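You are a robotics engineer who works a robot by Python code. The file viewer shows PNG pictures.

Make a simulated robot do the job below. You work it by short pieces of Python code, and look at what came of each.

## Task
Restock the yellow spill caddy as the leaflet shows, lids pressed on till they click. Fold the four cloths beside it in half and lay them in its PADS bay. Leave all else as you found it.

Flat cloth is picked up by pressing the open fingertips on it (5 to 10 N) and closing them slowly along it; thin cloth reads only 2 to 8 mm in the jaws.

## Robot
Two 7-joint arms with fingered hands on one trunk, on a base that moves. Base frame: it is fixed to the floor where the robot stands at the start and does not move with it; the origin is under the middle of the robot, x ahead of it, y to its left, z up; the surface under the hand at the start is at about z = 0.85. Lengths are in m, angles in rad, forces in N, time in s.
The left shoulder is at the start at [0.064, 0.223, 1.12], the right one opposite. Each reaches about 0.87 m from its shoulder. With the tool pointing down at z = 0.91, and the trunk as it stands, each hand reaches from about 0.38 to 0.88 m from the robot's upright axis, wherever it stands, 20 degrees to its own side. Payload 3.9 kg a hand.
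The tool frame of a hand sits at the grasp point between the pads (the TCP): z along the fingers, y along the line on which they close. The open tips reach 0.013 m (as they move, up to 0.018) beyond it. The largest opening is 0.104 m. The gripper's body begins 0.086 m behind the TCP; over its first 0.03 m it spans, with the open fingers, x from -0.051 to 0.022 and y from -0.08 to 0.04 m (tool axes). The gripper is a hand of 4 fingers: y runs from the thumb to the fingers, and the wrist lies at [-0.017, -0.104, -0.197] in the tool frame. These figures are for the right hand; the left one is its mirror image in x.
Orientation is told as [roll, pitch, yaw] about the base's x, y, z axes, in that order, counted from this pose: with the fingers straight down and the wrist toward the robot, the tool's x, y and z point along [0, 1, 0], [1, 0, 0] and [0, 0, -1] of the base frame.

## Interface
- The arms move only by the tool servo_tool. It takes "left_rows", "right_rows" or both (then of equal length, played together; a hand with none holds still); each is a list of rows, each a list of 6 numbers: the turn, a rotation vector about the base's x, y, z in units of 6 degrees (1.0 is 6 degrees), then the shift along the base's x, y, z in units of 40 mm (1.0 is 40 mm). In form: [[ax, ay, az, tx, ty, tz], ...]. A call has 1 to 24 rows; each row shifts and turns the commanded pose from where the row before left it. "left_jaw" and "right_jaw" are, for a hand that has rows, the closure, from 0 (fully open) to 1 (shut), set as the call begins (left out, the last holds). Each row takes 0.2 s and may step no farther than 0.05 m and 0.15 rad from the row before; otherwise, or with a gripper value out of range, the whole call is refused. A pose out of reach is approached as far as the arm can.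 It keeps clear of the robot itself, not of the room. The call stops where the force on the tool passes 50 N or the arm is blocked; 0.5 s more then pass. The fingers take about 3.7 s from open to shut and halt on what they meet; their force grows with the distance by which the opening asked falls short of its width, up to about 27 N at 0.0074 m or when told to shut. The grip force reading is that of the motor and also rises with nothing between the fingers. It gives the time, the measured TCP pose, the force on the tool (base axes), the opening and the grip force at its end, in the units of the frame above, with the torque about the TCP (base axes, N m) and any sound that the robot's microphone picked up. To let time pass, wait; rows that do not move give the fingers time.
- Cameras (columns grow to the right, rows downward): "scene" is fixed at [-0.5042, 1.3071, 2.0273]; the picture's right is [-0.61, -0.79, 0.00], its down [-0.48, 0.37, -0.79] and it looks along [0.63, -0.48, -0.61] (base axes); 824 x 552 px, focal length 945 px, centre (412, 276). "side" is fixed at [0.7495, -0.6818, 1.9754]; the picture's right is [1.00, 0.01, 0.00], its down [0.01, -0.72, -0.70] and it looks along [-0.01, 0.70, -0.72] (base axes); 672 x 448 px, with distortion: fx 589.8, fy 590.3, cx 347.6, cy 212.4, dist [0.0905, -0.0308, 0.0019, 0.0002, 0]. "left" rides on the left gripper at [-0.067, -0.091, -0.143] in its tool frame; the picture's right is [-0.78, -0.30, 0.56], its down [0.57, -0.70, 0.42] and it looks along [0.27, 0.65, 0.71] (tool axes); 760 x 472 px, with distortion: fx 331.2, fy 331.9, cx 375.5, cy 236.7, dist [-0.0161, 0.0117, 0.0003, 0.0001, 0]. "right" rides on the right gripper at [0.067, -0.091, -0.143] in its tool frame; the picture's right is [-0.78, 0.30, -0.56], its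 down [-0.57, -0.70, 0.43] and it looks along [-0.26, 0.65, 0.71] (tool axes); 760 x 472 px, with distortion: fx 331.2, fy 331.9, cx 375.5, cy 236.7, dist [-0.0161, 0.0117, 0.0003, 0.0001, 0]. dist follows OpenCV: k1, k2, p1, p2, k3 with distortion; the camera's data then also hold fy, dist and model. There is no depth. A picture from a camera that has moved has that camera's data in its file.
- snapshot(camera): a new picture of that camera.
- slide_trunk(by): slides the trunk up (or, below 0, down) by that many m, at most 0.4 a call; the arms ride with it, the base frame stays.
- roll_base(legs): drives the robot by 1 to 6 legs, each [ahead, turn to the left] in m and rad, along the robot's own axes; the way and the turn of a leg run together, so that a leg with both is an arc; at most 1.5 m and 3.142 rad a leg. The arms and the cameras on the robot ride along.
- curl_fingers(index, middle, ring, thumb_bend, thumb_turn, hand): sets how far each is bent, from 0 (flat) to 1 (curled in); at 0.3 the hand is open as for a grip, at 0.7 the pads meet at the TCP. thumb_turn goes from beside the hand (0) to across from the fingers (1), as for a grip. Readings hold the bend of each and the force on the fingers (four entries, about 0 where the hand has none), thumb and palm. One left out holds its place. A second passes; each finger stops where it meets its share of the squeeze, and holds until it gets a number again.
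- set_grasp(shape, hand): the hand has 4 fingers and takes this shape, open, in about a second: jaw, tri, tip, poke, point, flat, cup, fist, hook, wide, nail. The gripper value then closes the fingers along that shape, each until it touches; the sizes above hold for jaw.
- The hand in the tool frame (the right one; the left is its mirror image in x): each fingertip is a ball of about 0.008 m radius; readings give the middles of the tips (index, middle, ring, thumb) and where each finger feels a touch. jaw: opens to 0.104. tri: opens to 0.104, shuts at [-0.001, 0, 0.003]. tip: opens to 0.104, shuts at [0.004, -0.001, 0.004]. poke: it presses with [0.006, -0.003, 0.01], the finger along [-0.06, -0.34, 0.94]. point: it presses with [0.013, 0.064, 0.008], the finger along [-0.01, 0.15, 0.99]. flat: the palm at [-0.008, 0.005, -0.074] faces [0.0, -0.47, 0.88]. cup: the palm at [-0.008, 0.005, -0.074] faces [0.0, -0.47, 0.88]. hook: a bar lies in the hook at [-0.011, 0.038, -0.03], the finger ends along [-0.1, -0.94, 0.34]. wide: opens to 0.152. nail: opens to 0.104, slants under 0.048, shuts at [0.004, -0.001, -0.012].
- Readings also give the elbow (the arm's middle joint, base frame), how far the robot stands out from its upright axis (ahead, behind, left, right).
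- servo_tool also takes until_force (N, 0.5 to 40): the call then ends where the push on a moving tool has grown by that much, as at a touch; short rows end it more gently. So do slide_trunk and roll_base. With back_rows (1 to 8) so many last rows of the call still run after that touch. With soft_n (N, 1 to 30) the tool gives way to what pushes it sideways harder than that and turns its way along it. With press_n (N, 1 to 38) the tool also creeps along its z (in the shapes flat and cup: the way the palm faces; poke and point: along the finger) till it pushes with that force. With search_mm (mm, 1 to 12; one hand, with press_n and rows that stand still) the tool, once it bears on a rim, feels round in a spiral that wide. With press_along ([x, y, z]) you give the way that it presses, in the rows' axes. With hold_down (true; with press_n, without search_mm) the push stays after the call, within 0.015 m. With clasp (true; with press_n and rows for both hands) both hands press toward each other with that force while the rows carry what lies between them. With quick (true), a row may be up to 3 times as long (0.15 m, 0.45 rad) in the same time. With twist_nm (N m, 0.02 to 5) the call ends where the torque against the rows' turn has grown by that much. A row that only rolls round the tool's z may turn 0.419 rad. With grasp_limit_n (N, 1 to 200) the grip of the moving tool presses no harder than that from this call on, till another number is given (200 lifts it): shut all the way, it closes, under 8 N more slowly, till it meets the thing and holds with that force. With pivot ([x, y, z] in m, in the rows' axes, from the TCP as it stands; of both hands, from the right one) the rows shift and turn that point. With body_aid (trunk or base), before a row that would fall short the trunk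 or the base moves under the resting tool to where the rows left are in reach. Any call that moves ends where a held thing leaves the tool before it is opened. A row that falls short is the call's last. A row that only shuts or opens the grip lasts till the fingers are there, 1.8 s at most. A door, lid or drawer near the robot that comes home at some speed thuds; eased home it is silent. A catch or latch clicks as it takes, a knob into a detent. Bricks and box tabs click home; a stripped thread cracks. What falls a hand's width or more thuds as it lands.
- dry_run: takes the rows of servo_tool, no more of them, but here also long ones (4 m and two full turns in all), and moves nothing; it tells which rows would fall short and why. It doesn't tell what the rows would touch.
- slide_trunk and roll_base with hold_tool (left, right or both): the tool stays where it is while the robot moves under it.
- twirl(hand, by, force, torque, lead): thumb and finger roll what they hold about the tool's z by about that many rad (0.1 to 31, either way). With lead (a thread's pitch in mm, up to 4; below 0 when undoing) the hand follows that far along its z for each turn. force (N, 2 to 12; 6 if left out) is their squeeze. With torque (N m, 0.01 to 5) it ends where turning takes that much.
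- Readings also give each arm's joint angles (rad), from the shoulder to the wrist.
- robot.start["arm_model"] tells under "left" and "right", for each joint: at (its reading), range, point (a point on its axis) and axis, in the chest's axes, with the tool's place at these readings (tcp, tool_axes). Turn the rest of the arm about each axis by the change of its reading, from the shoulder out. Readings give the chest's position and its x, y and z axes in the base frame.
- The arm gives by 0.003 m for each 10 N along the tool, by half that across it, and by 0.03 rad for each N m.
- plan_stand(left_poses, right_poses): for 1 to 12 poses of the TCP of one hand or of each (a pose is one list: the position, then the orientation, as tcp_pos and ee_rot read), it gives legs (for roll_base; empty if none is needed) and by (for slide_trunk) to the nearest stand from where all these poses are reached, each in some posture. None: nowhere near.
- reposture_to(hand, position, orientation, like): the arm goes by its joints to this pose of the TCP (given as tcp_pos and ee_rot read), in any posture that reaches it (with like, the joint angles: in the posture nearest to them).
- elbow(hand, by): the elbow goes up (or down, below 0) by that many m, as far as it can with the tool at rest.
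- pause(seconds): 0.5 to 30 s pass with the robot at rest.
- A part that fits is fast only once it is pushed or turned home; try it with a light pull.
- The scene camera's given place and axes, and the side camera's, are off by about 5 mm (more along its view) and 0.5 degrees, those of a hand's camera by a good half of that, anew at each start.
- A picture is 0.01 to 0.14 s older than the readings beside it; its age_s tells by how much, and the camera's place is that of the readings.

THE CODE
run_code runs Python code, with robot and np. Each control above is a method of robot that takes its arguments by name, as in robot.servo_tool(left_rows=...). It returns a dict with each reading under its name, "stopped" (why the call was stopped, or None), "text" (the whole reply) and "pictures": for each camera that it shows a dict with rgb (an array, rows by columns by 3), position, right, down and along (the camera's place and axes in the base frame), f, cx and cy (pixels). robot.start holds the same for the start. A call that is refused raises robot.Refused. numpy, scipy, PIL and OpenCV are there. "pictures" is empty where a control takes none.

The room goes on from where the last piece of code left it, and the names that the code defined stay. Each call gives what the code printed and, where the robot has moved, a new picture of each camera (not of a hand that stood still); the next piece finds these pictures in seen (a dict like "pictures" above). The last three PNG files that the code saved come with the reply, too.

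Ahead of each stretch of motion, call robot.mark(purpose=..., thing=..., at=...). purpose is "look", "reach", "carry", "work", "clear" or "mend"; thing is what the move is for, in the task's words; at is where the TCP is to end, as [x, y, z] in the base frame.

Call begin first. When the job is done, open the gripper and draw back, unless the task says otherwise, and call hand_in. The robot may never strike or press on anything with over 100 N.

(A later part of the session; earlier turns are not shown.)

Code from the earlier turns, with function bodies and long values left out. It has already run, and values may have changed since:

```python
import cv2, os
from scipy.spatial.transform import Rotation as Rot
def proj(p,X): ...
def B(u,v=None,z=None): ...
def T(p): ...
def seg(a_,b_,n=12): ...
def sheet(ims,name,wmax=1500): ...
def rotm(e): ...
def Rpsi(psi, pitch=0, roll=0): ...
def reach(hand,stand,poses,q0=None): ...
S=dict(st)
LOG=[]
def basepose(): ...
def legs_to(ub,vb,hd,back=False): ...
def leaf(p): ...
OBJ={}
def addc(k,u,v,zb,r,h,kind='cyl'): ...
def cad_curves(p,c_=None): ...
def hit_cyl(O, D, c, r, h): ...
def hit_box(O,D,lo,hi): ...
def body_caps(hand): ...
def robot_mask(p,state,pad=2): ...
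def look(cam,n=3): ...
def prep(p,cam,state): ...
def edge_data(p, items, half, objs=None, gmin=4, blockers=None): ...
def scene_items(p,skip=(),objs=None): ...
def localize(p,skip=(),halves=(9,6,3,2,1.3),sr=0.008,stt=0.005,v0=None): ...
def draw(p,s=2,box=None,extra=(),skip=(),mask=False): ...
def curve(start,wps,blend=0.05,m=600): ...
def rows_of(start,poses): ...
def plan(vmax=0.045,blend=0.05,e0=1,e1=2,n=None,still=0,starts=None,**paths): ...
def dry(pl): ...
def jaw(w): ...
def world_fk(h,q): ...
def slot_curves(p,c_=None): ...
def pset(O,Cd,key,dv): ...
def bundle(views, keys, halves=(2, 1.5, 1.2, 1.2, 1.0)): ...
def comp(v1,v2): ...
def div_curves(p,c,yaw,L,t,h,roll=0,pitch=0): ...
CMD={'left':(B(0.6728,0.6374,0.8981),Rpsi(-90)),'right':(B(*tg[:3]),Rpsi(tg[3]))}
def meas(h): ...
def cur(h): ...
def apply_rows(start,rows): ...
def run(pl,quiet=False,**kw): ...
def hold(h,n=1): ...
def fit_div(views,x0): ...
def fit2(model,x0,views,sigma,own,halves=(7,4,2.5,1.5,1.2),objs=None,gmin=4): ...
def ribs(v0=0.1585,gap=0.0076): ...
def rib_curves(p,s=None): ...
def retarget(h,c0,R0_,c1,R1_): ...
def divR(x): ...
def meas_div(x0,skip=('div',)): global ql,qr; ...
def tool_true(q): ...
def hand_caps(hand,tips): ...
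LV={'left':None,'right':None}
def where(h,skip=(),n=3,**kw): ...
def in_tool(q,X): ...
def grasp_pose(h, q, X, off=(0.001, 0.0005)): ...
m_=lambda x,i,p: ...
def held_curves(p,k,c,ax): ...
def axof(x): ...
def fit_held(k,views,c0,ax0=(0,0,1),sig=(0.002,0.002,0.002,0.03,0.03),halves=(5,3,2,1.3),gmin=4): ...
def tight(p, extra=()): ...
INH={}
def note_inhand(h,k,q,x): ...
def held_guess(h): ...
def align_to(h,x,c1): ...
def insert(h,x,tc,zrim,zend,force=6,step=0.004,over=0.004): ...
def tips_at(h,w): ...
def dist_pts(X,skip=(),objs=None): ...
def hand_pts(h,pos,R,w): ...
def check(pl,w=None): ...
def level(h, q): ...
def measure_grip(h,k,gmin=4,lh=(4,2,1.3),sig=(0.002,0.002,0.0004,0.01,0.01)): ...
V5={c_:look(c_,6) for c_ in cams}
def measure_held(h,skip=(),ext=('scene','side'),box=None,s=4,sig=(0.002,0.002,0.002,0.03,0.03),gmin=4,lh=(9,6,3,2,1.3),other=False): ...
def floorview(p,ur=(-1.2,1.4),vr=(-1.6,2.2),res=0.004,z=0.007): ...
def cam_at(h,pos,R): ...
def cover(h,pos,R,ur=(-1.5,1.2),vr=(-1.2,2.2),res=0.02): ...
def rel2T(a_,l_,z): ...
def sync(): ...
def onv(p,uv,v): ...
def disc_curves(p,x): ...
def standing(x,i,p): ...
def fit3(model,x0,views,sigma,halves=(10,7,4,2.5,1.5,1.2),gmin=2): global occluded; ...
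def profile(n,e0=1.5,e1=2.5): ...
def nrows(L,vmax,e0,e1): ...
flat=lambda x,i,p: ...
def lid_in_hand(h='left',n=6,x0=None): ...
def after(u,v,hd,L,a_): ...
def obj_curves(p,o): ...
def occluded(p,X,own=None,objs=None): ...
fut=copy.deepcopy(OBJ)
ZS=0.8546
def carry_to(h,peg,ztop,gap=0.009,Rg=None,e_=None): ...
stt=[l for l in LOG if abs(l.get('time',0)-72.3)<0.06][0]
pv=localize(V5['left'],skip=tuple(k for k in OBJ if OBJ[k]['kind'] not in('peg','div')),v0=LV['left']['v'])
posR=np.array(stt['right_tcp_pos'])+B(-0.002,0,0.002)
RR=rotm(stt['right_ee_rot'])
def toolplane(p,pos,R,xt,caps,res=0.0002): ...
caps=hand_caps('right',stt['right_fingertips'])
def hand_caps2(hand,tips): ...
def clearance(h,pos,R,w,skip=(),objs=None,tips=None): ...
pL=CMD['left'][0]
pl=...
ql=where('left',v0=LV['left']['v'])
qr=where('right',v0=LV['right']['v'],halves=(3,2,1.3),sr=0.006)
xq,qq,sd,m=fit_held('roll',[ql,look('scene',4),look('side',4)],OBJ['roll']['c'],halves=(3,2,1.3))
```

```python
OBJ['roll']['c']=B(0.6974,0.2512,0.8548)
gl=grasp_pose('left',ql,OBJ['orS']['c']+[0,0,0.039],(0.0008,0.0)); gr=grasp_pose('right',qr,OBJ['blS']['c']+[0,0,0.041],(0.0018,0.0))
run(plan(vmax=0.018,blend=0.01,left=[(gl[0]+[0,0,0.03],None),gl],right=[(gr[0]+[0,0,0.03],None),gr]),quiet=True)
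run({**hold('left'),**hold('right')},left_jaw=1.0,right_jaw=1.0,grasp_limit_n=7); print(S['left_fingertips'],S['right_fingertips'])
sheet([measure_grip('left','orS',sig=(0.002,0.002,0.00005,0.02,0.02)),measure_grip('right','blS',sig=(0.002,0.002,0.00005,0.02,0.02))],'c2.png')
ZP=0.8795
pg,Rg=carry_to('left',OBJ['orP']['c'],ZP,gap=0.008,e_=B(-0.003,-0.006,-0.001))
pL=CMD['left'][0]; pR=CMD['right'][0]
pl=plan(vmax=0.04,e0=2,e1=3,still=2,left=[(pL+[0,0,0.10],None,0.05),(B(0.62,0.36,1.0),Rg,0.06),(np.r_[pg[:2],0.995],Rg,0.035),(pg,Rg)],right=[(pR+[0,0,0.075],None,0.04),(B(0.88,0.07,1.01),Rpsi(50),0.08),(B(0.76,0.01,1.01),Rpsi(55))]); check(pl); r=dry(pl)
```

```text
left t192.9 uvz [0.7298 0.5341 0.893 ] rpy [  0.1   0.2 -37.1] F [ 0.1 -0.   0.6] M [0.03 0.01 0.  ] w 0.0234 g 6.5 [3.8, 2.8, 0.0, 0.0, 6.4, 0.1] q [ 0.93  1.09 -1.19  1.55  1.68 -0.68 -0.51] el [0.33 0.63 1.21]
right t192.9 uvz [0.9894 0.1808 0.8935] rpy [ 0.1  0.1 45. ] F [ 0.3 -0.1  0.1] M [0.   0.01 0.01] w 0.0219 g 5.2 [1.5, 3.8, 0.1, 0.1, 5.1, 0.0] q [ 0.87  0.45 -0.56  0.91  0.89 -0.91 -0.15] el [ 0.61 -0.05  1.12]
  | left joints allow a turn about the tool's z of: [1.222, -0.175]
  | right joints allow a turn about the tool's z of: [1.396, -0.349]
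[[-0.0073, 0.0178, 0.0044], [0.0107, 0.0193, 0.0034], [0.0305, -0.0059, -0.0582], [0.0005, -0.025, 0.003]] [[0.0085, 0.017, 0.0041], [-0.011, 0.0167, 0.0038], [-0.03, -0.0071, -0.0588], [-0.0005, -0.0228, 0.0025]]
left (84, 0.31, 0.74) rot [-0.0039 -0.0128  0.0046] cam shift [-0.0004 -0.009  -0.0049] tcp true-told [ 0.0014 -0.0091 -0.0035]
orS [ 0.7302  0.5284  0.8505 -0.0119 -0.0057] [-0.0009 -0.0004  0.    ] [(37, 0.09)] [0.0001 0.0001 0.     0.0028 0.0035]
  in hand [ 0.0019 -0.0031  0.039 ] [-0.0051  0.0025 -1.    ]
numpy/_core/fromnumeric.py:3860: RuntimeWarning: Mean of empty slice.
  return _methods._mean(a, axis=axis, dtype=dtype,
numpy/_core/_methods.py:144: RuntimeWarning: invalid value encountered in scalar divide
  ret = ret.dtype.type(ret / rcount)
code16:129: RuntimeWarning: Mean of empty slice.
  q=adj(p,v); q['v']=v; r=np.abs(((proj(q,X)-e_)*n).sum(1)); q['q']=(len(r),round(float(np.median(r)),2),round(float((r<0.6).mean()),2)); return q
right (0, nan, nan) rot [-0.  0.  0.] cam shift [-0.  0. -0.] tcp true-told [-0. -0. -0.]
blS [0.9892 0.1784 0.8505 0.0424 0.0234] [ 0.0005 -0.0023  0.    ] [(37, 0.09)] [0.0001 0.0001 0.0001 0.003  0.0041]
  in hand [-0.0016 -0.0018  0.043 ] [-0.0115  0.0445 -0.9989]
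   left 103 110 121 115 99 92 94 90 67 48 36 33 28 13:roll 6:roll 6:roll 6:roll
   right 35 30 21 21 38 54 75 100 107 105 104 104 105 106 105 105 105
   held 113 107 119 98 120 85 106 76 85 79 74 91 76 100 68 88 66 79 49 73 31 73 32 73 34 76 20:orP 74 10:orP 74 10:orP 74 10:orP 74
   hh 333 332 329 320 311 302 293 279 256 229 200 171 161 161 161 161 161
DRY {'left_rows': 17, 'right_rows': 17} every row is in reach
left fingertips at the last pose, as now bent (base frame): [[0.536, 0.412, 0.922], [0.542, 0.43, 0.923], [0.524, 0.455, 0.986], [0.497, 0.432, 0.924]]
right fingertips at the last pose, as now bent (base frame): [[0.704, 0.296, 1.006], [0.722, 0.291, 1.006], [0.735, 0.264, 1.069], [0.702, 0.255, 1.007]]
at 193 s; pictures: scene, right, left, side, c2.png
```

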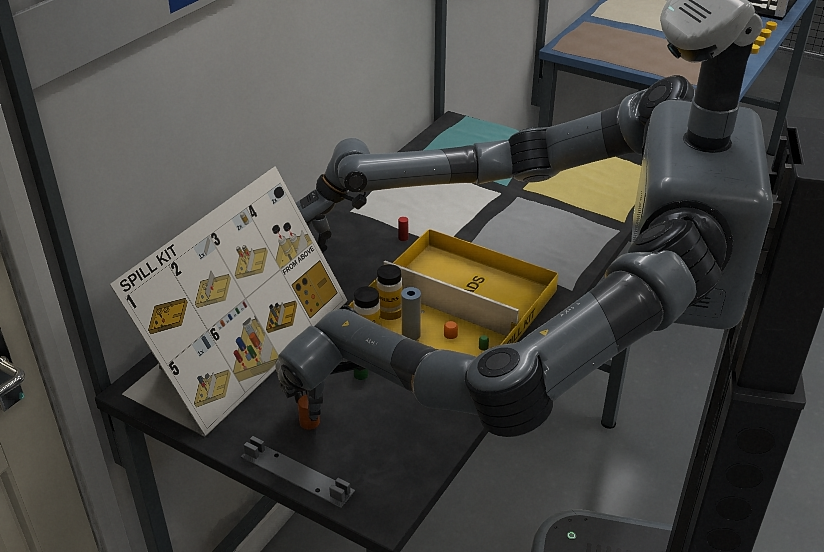

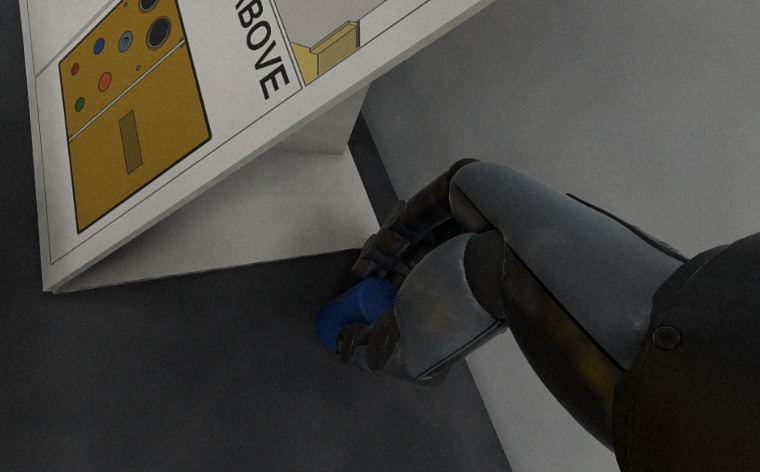

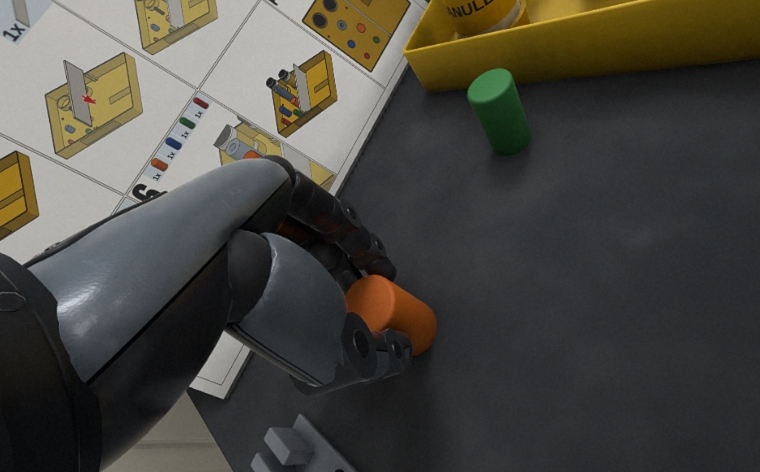

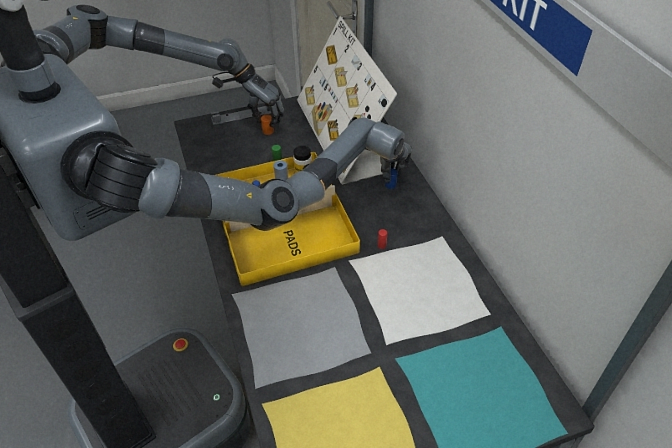

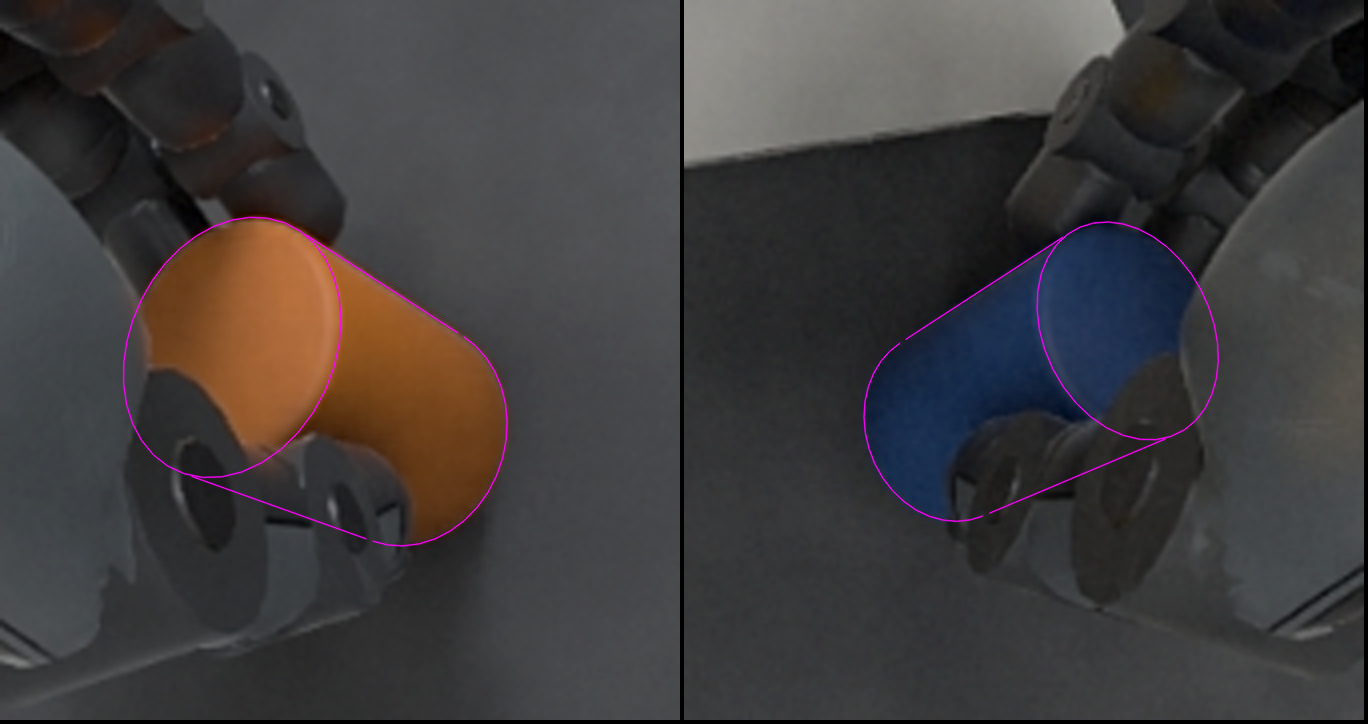

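```python
LV['left']['v']=ql['v'].copy(); LV['right']['v']=np.r_[B(0.008,-0.008,-0.01),B(-0.003,-0.001,0.0035)]
robot.mark(purpose='carry',thing='orange sleeve',at=(pg-[0,0,0.033]).tolist())
r=run(pl)
if not r['stopped']: x=measure_held('left',other=True,box=(320,230,500,400),s=5); print(T(OBJ['orP']['c']))
```

```text
left t196.6 uvz [0.6373 0.2132 0.9266] rpy [  0.    0.  -37.2] F [-0.3 -0.1 -0.2] M [ 0.03 -0.04  0.02] w 0.024 g 7.4 [4.4, 3.3, 0.0, 0.0, 7.5, 0.0] q [ 0.9   0.8  -1.38  2.16  0.59 -0.93  0.73] el [0.37 0.58 1.15]
right t196.6 uvz [0.76   0.0095 1.0102] rpy [ 0.1  0.  55. ] F [ 0.1 -0.  -0.4] M [0.   0.03 0.03] w 0.0219 g 6.9 [2.1, 5.3, 0.0, 0.0, 7.4, 0.0] q [-0.05  0.97  0.04  2.26  1.13 -1.28 -0.07] el [ 0.44 -0.28  1.11]
  | left joints allow a turn about the tool's z of: [3.665, -1.396]
  | right joints allow a turn about the tool's z of: [1.571, -3.316]
left (211, 0.29, 0.79) rot [-0.0162  0.0067 -0.004 ] cam shift [-0.0018 -0.0036  0.0007] tcp true-told [-0.0027 -0.0064  0.    ]
  carried guess [0.6329 0.2096 0.8876] [0.0056 0.0106]
  hand cam      [0.6335 0.2091 0.8865 0.0152 0.0169] [(36, 0.07)] [0.0008 0.0001 0.0016 0.0077 0.0036]
right (352, 0.34, 0.7) rot [ 0.0097 -0.0004 -0.0081] cam shift [-0.0001 -0.0022  0.0023] tcp true-told [ 0.0003 -0.0017  0.0027]
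  all cams      [0.6339 0.209  0.886  0.0132 0.0205] [(35, 0.09), (43, 0.32), (0, -1), (31, 0.17)] [0.0001 0.0001 0.0001 0.0031 0.0034]
  in hand [ 0.0021 -0.002   0.0406] [ 0.0073  0.0025 -1.    ]
[0.6343 0.2103 0.8535]
at 197 s; pictures: scene, right, left, side, c1.png
```

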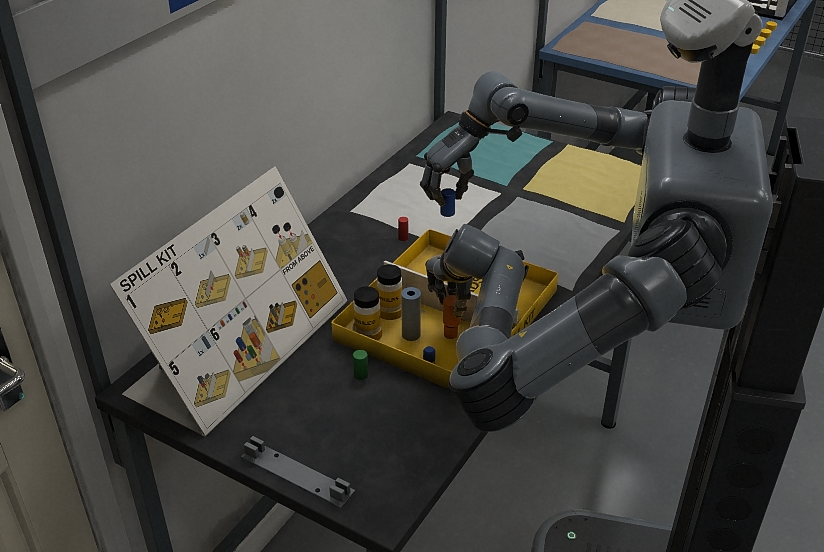

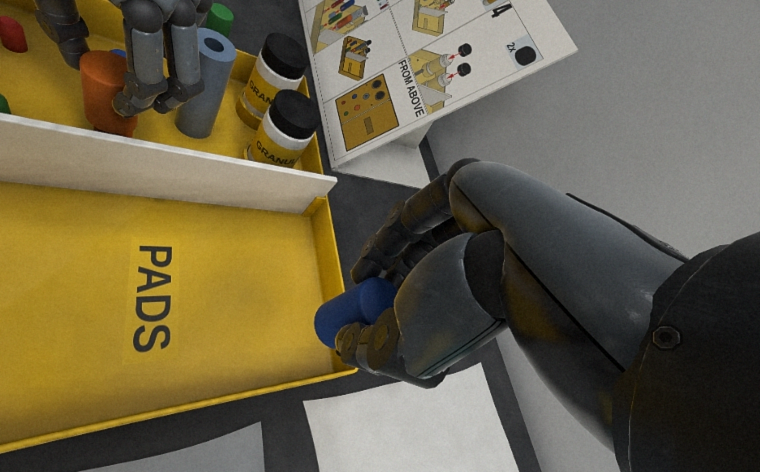

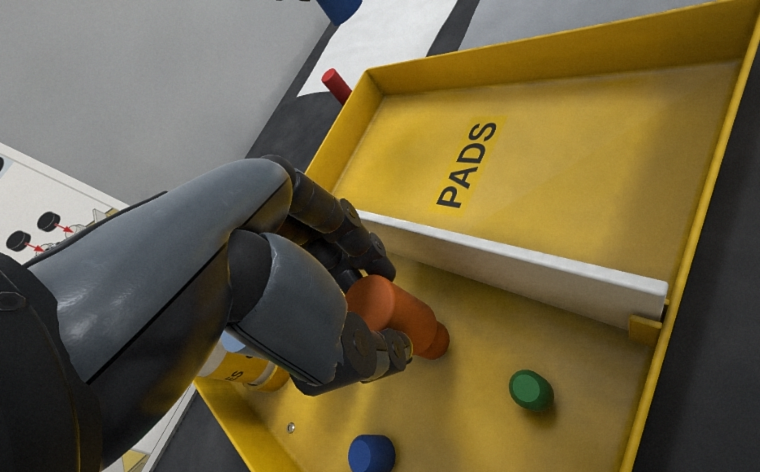

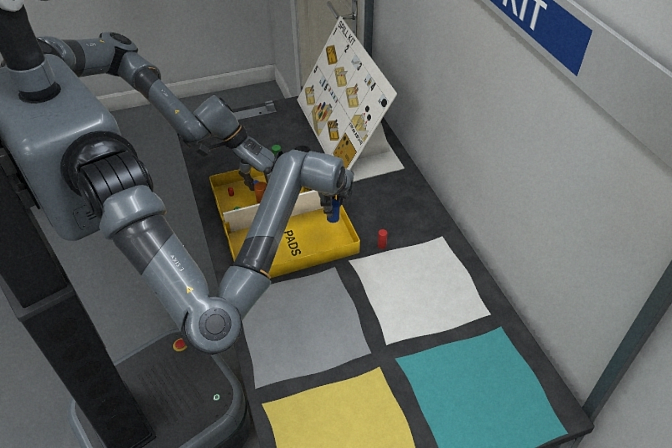

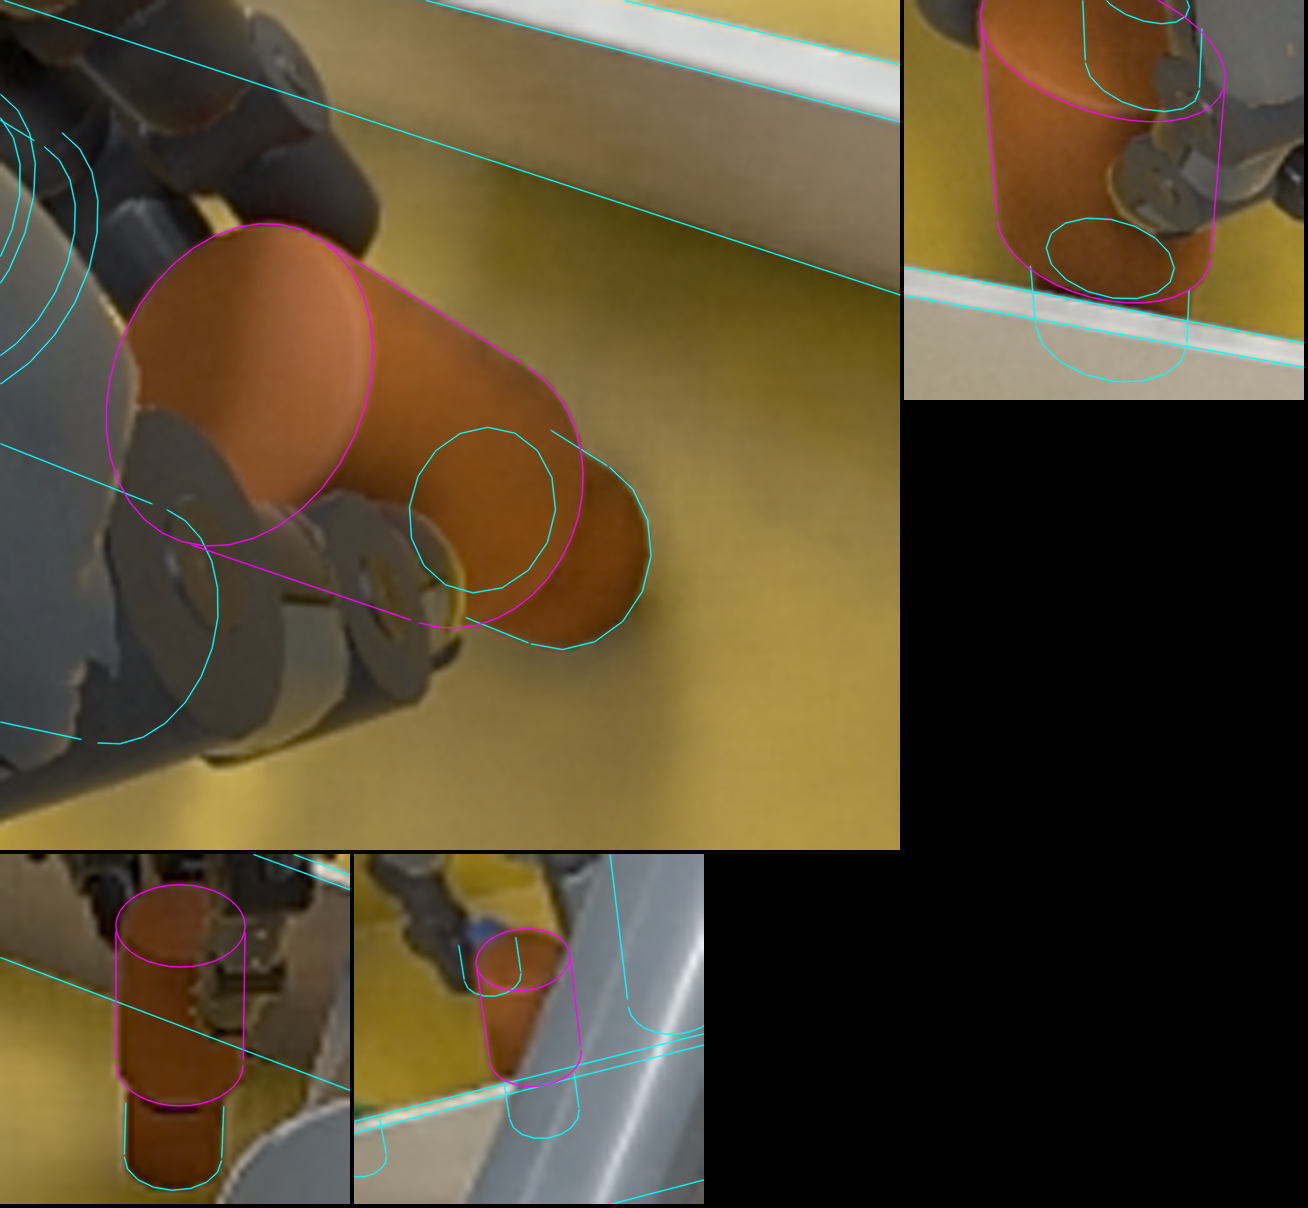

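```python
import inspect, time
robot.mark(purpose='carry',thing='orange sleeve',at=list(map(float,B(0.6373,0.2132,0.895))))
zb=insert('left',x,OBJ['orP']['c'],ZP,ZS,force=5)
print(T(meas('left')[0]), S['left_force'] if 'left_force' in S else [k for k in S])
```

```text
left t199.5 uvz [0.6378 0.213  0.8937] rpy [  1.5   0.  -37.3] F [0.3 0.2 3.7] M [0.06 0.03 0.02] w 0.0243 g 6.4 [4.5, 3.9, 0.0, 0.0, 8.3, 0.1] q [ 0.86  0.77 -1.43  2.09  0.49 -0.89  0.74] el [0.37 0.57 1.14]
  | left joints allow a turn about the tool's z of: [3.665, -1.571]
  bottom now at about 0.8531 (rim 0.8795, seat 0.8546)
[0.6378 0.213  0.8937] ['stopped', 'text', 'time', 'left_tcp_pos', 'left_ee_rot', 'left_wrist_force', 'left_torque', 'left_width', 'left_grasp_force', 'left_shape', 'left_bend', 'left_finger forces', 'left_fingertips', 'left_joint angles', 'left_elbow', 'right_tcp_pos', 'right_ee_rot', 'right_wrist_force', 'right_torque', 'right_width', 'right_grasp_force', 'right_shape', 'right_bend', 'right_finger forces', 'right_fingertips', 'right_joint angles', 'right_elbow', 'trunk travel left (down, up)', 'robot x, y, heading', 'stands out', 'chest position', 'chest axes', 'pictures', 'arm_model', "left joints allow a turn about the tool's z of", 'left_mean force', 'left_touch', 'right_mean force', 'stopped in row 16 (left hand)', "right joints allow a turn about the tool's z of", 'right_touch', 'stopped in row 10 (left hand)', 'stopped in row 10 (right hand)', 'stopped in row 8 (right hand)', 'heard', 'stopped in row 7 (left hand)', 'stopped in row 13 (right hand)', 'stopped in row 8 (left hand)', 'stopped in row 11 (left hand)']
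at 200 s; pictures: scene, left, side
```

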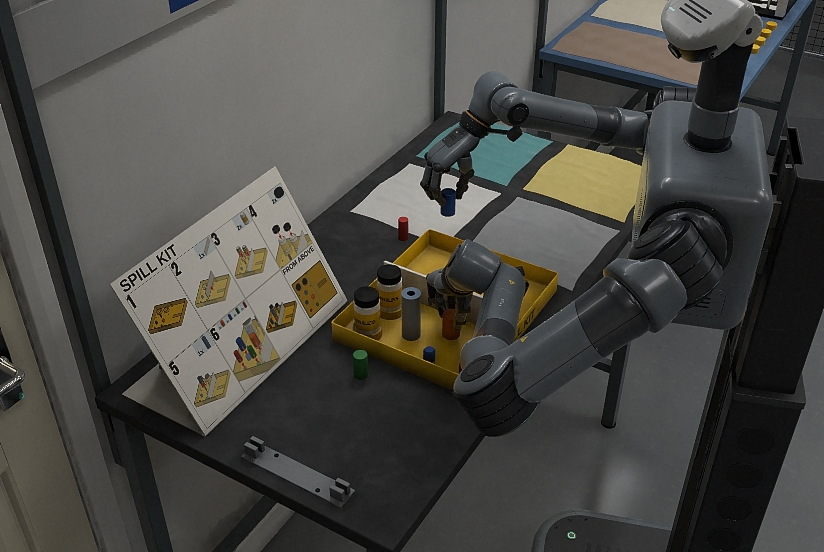

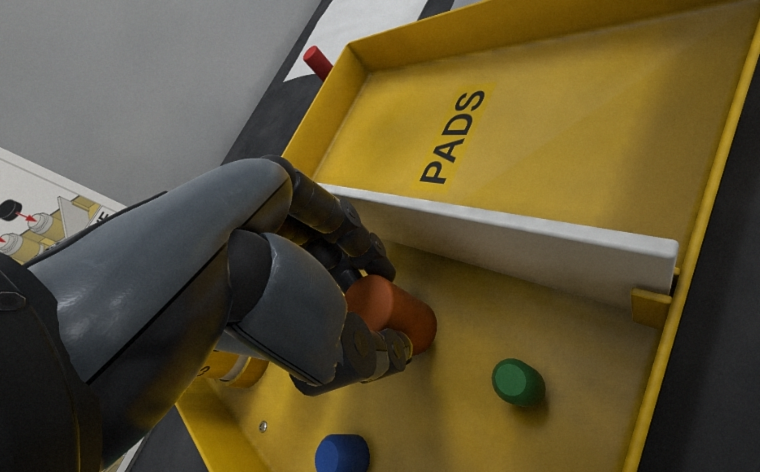

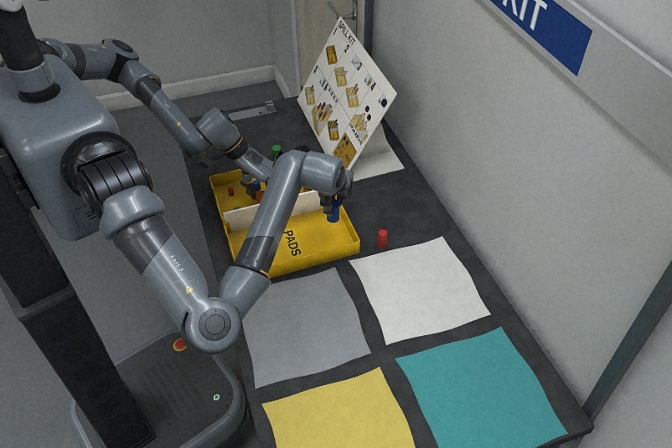

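```python
OBJ['orP']['hidden']=True
x=measure_held('left',other=False)
print(S['left_wrist_force'], S['left_fingertips'], S['left_bend'])
```

```text
left (167, 0.32, 0.72) rot [-0.0115  0.001  -0.0031] cam shift [-0.0026 -0.005  -0.    ] tcp true-told [-0.0028 -0.007  -0.0001]
  carried guess [0.6352 0.2093 0.853 ] [-0.0084 -0.0048]
  hand cam      [ 0.6344  0.2098  0.8534  0.0114 -0.0046] [(37, 0.13)] [0.0007 0.0001 0.0014 0.0062 0.0037]
  all cams      [ 0.634   0.2099  0.8541  0.0094 -0.0041] [(36, 0.14), (15, 0.07), (17, 0.26)] [0.0002 0.0001 0.0003 0.0033 0.0038]
  in hand [ 0.0018 -0.0033  0.0395] [ 0.0187  0.0161 -0.9997]
[0.2, 0.3, 3.7] [[-0.0078, 0.0182, 0.0036], [0.0107, 0.0193, 0.0034], [0.03, -0.0043, -0.0647], [0.0005, -0.025, 0.003]] [0.62, 0.62, 1.0, 0.6, 1.0]
at 200 s; pictures: c1.png
```

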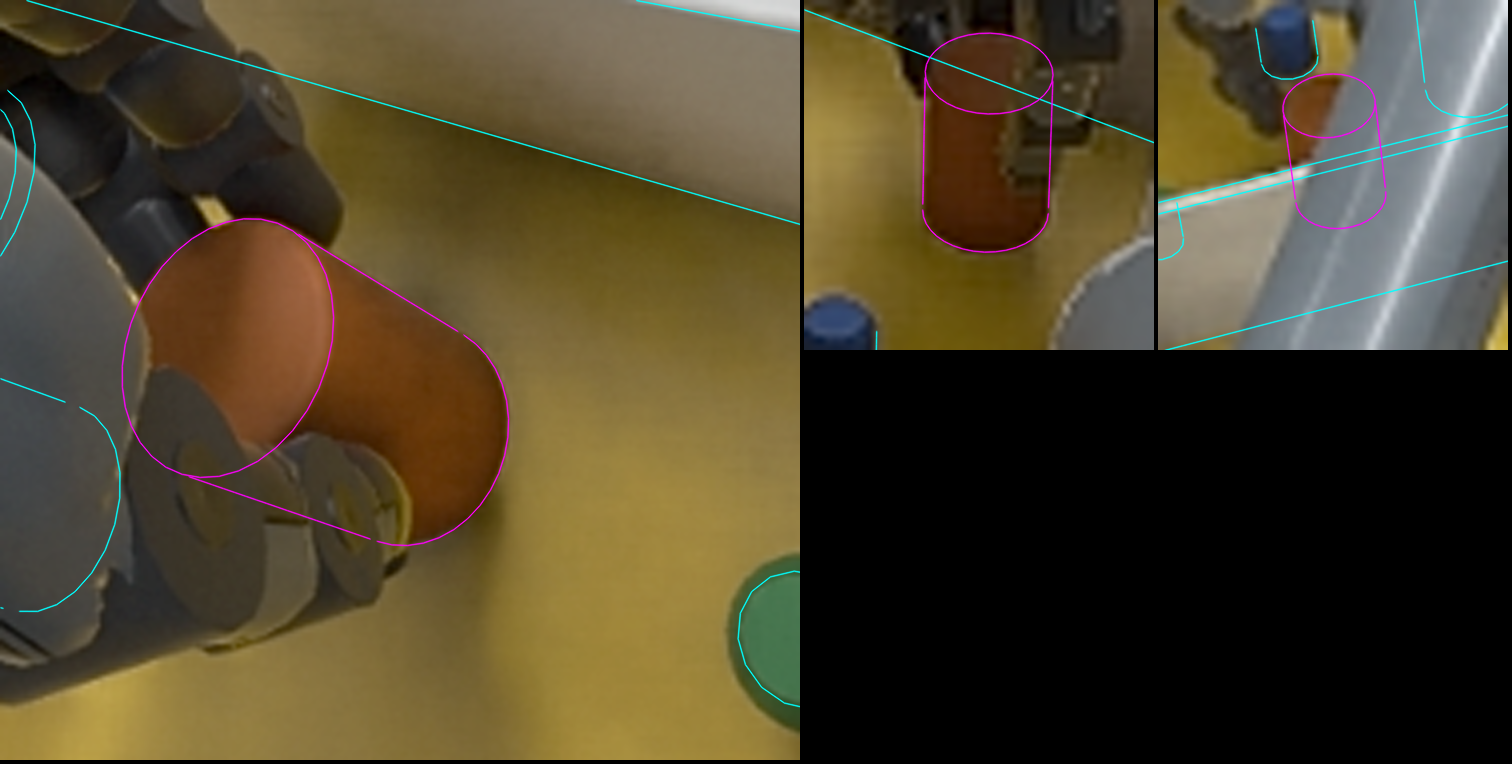

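```python
del INH['left']; OBJ['orS']['c']=B(0.6342,0.2101,ZS); OBJ['orS']['on']='orP'
pL,RL=CMD['left']; pR,RR=CMD['right']
print(T(pL),T(pR))
eL=B(-0.0028,-0.006,0)-B(0,0,0); eR=B(-0.002,-0.001,0.004)-B(0,0,0)
Rg=Rpsi(42,0,0)
# straighten the held sleeve
def level(h,Rg):
    a=Rg@INH[h][2]; ax=np.cross(a,[0,0,1]); return Rot.from_rotvec(ax).as_matrix()@Rg
RgR=level('right',Rg)
tR=carry_to('right',OBJ['blP']['c'],ZP,gap=0.009,Rg=RgR,e_=eR); print(T(tR[0]))
g=OBJ['grS']['c']
for psi,hh,dv in [(-30,0.10,0.0),(-45,0.10,0.0),(-30,0.10,0.04),(-45,0.12,0.05)]:
    tL=(g+[0,0,hh]-eL+B(0,dv,0)-B(0,0,0),Rpsi(psi,0,0))
    pl=plan(left=[(pL+[0,0,0.10],RL,0.02),((tL[0][0],tL[0][1],0.995),tL[1]),tL],right=[(pR,RR),((tR[0][0],tR[0][1],1.03),tR[1]),tR])
    print(psi,hh,dv,len(pl['left_rows'])); check(pl,{'left':0.040})
```

```text
[0.6385 0.2133 0.8922] [0.76 0.01 1.01]
[0.6348 0.2931 0.9275]
-30 0.1 0.0 11
   left 2:orS 19:roll 33 28 27 28 46 50 59 52 42
   right 110 100 85 77 64 59 62 56 37 22 13:roll
   held 80 90 63 52 48 30 32 37 41 20:blP 6:blP
   hh 145 101 59 28 5 -1 13 32 58 64 65
-45 0.1 0.0 11
   left 2:orS 19:roll 33 28 27 28 43 51 57 48 41
   right 110 100 85 77 64 59 62 56 37 22 13:roll
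   held 80 90 63 52 48 30 32 37 41 20:blP 6:blP
   hh 145 101 59 29 4 -5 11 34 62 66 66
-30 0.1 0.04 11
   left 3:orS 24 35 27 27 38 56 72 76 55 44
   right 110 100 85 77 64 59 62 56 37 22 13:roll
   held 80 90 63 52 48 30 32 37 41 20:blP 6:blP
   hh 145 100 59 35 21 20 33 57 88 94 95
-45 0.12 0.05 11
   left 3:orS 23 35 27 27 35 57 70 82 75 63
   right 110 100 85 77 64 59 62 56 37 22 13:roll
   held 80 90 63 52 48 30 32 37 41 20:blP 6:blP
   hh 145 100 59 35 19 13 24 48 81 100 100
at 200 s; pictures: none, as the robot has not moved
```

```python
def combine(a,b,da=0,db=0):
    out={}
    n=max(da+len(next(iter(a.values()))),db+len(next(iter(b.values()))))
    for d_,pl in ((da,a),(db,b)):
        for k,v in pl.items(): out[k]=[[0.]*6]*d_+list(v)+[[0.]*6]*(n-d_-len(v))
    return out
tL=(g+[0,0,0.105]-eL+B(0,0.02,0)-B(0,0,0),Rpsi(-35,0,0))
plL=plan(e0=2,left=[(pL+[0,0,0.10],RL,0.02),((tL[0][0],tL[0][1],0.995),tL[1]),tL])
plR=plan(right=[((tR[0][0],tR[0][1],1.03),tR[1]),tR],e1=3)
pl=combine(plL,plR,0,3); check(pl,{'left':0.040}); print(np.round(np.array(pl['left_rows'])[:,3:],2)); dry(pl)
```

```text
left 1:orS 12:roll 32 27 27 38 54 71 59 45 45 45 45 45
   right 105 105 105 110 99 84 75 61 60 62 48 35 19:roll 13:roll
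   held 74 74 74 80 87 60 53 42 30 34 40 37 17:blP 6:blP
   hh 165 159 150 145 131 123 122 129 111 87 63 72 84 85
[[ 0.    0.    0.35]
 [ 0.    0.    0.7 ]
 [ 0.    0.01  1.06]
 [ 0.03  0.85  0.4 ]
 [ 0.04  1.06  0.01]
 [ 0.04  1.06  0.01]
 [ 0.04  1.06  0.01]
 [ 0.04  1.05 -0.09]
 [ 0.01  0.36 -0.52]
 [ 0.    0.   -0.35]
 [ 0.    0.    0.  ]
 [ 0.    0.    0.  ]
 [ 0.    0.    0.  ]
 [ 0.    0.    0.  ]]
DRY {'left_rows': 14, 'right_rows': 14} every row is in reach
left fingertips at the last pose, as now bent (base frame): [[0.545, 0.63, 0.951], [0.55, 0.649, 0.951], [0.532, 0.673, 1.02], [0.505, 0.649, 0.952]]
right fingertips at the last pose, as now bent (base frame): [[0.491, 0.517, 0.925], [0.508, 0.508, 0.924], [0.513, 0.479, 0.992], [0.48, 0.479, 0.924]]
at 200 s; pictures: scene, side
```

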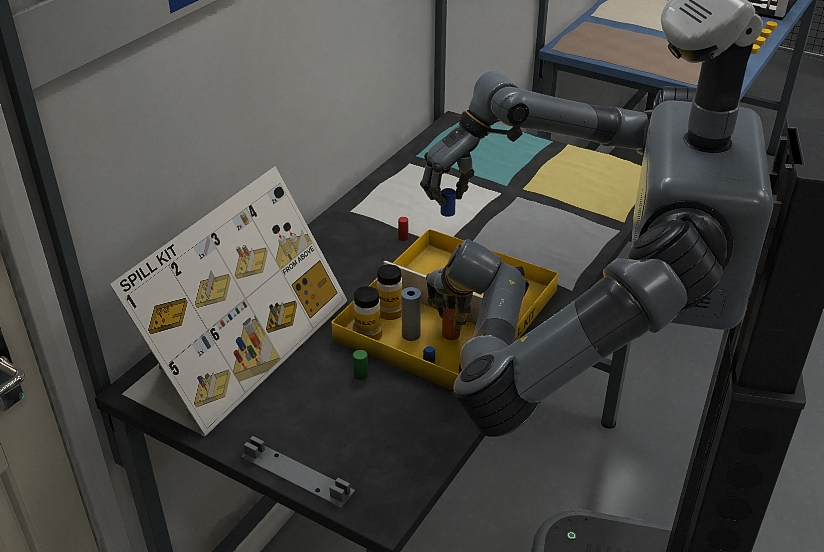

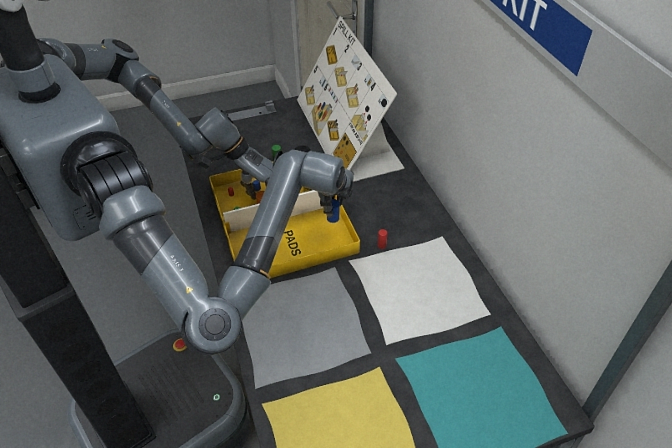

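```python
robot.mark(purpose='clear',thing='orange sleeve',at=list(map(float,pL+[0,0,0.10])))
r=run(hold('left',1),left_jaw=jaw(0.042))
robot.mark(purpose='carry',thing='blue sleeve',at=list(map(float,tR[0])))
r=run(pl)
x=measure_held('right',other=True)
```

```text
left t201.0 uvz [0.6374 0.2132 0.8914] rpy [  1.4   0.  -37.2] F [-0.2 -0.2  0.1] M [ 0.02 -0.02  0.01] w 0.0414 g 0.1 [0.0, 0.0, 0.1, 0.1, 0.0, 0.1] q [ 0.86  0.77 -1.43  2.09  0.48 -0.89  0.74] el [0.37 0.57 1.14]
  | left joints allow a turn about the tool's z of: [3.665, -1.571]
left t204.3 uvz [0.722  0.4141 0.9547] rpy [  0.2  -0.2 -35.1] F [ 0.2 -0.2  0. ] M [ 0.03 -0.    0.  ] w 0.0414 g 0.1 [0.0, 0.0, 0.0, 0.1, 0.0, 0.1] q [ 1.    1.12 -1.24  1.92  1.26 -0.7   0.12] el [0.33 0.63 1.23]
right t204.3 uvz [0.6348 0.2926 0.9276] rpy [-0.4 -2.8 42. ] F [ 0.   0.  -0.5] M [ 0.01 -0.    0.01] w 0.0213 g 7.4 [1.5, 5.3, 0.0, 0.0, 6.9, 0.0] q [ 0.38  0.51 -1.02  2.13  0.07 -1.36  0.87] el [ 0.5  -0.13  1.03]
  | left joints allow a turn about the tool's z of: [2.967, -2.793]
  | right joints allow a turn about the tool's z of: [1.222, -3.142]
right (210, 0.23, 0.83) rot [ 0.0198  0.0009 -0.0114] cam shift [-0.0015 -0.0015  0.0061] tcp true-told [-0.0015 -0.0001  0.0063]
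  carried guess [0.6348 0.2921 0.8909] [ 0.0004 -0.0262]
  hand cam      [ 0.6349  0.2925  0.8909  0.0029 -0.0423] [(33, 0.07)] [0.0008 0.0002 0.0014 0.0063 0.0043]
left (361, 0.23, 0.8) rot [-0.0127 -0.0013 -0.0041] cam shift [-0.0011 -0.0043 -0.0021] tcp true-told [-0.0009 -0.0066 -0.002 ]
  all cams      [ 0.6353  0.2927  0.8903 -0.0269 -0.052 ] [(29, 0.12), (45, 0.2), (0, -1), (28, 0.1)] [0.0001 0.0001 0.0001 0.0025 0.0036]
  in hand [-0.0015 -0.0011  0.0436] [-0.013   0.0072 -0.9999]
at 204 s; pictures: scene, right, left, side, c1.png
```

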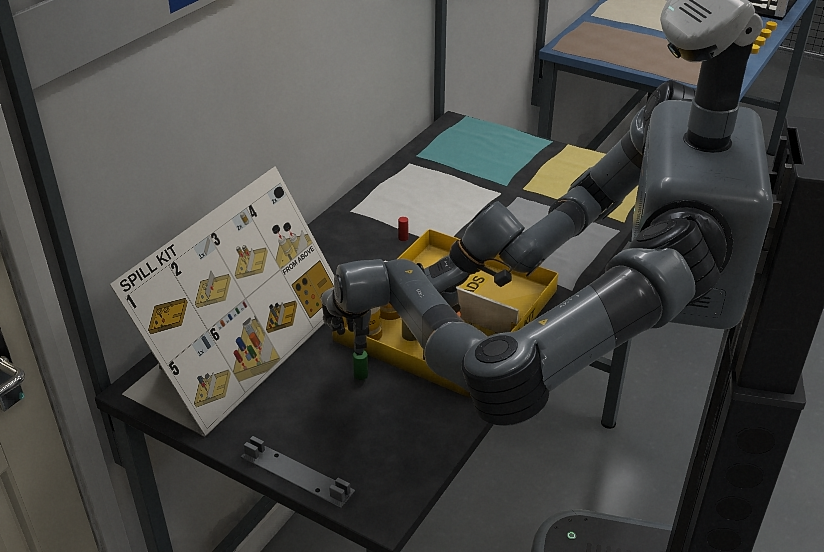

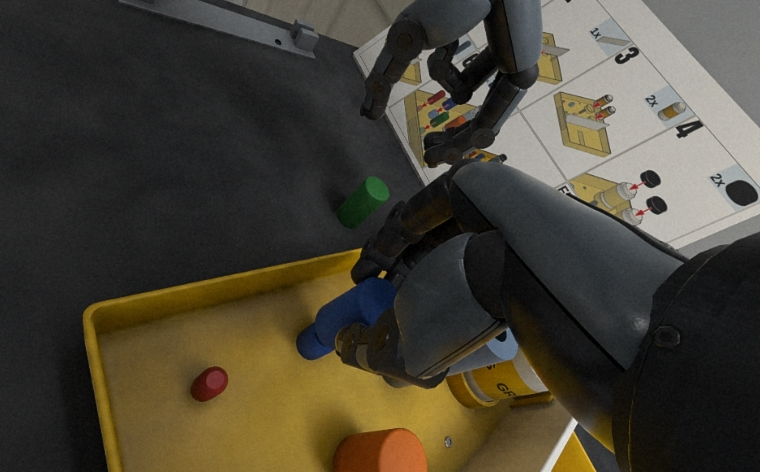

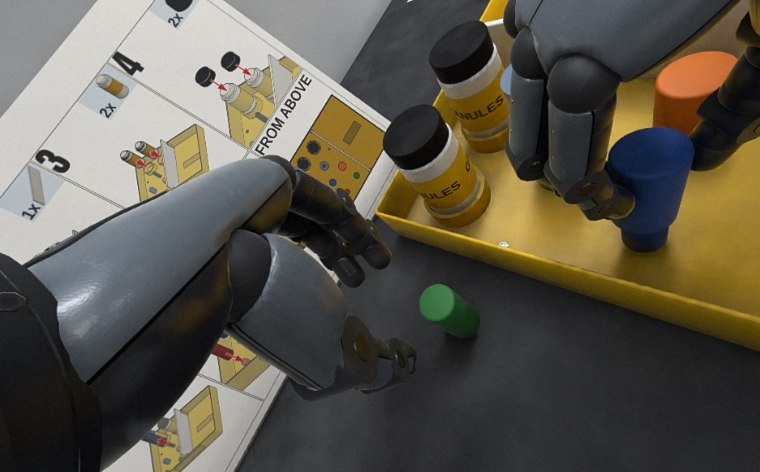

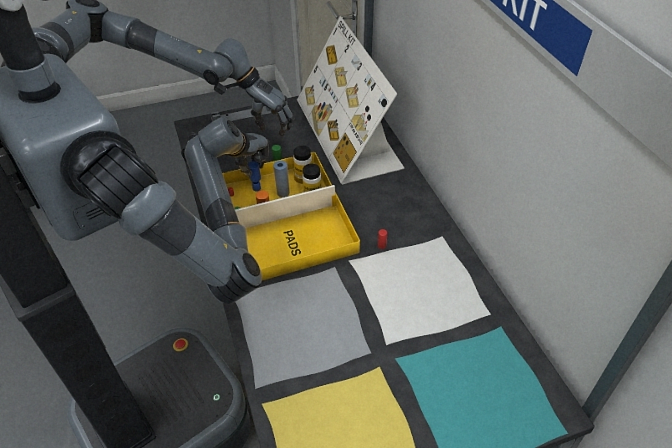

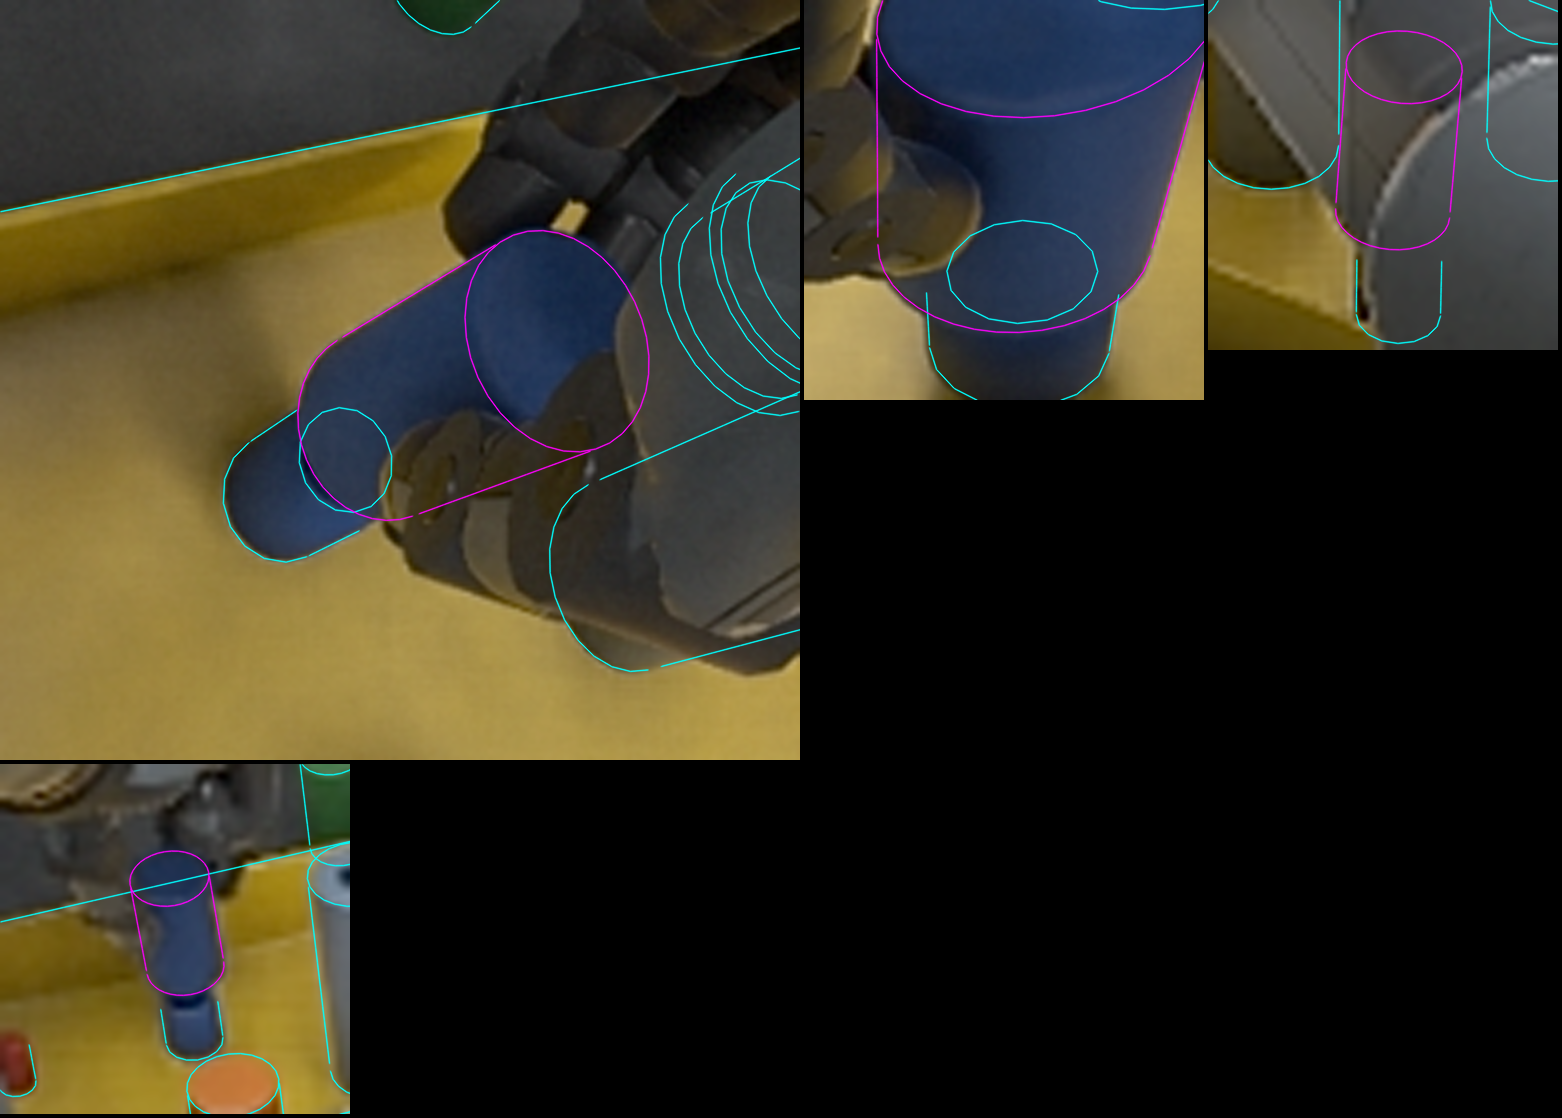

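```python
tc=OBJ['blP']['c']
t1=align_to('right',x,[tc[0],tc[1],ZS]); print(T(t1[0]))
cs=[clearance('right',t1[0]+eR+[0,0,dz],t1[1],w_,skip=('blS','blP')) for dz in (0.02,0.01,0,-0.002) for w_ in (0.028,0.038)]; print(cs)
if min(c_[0] for c_ in cs)>=3:
    robot.mark(purpose='carry',thing='blue sleeve',at=list(map(float,t1[0])))
    zb=insert('right',x,tc,ZP,ZS,force=5)
    OBJ['blP']['hidden']=True
    x=measure_held('right',other=True)
```

```text
[0.6348 0.293  0.8917]
[(12, 'roll'), (12, 'roll'), (12, 'roll'), (12, 'wall'), (9, 'wall'), (7, 'wall'), (8, 'wall'), (6, 'wall')]
right t207.0 uvz [0.6347 0.2927 0.8905] rpy [-1.9  0.5 42. ] F [ 0.5 -0.4  4.4] M [0.01 0.02 0.02] w 0.0213 g 7.5 [1.4, 6.0, 0.0, 0.1, 7.5, 0.0] q [ 0.38  0.49 -1.06  2.04  0.07 -1.34  0.86] el [ 0.5  -0.12  1.03]
  | right joints allow a turn about the tool's z of: [1.222, -2.618]
  bottom now at about 0.8532 (rim 0.8795, seat 0.8546)
right (160, 0.2, 0.8) rot [ 0.0198  0.0036 -0.0109] cam shift [-0.0013 -0.001   0.007 ] tcp true-told [-0.0017  0.0006  0.0067]
  carried guess [0.6337 0.291  0.8536] [0.0024 0.006 ]
  hand cam      [0.6339 0.2909 0.8535 0.0373 0.0033] [(34, 0.1)] [0.0007 0.0001 0.0014 0.0089 0.0063]
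left (338, 0.21, 0.83) rot [-0.0121 -0.0003 -0.0042] cam shift [-0.0008 -0.0045 -0.0019] tcp true-told [-0.0008 -0.0067 -0.0019]
  all cams      [ 0.6337  0.2912  0.8542  0.0027 -0.0171] [(29, 0.22), (36, 0.19), (0, -1), (14, 0.05)] [0.0001 0.0001 0.0002 0.0028 0.0042]
  in hand [-0.0014 -0.001   0.0431] [-0.0305 -0.0078 -0.9995]
at 207 s; pictures: scene, right, side, c1.png
```

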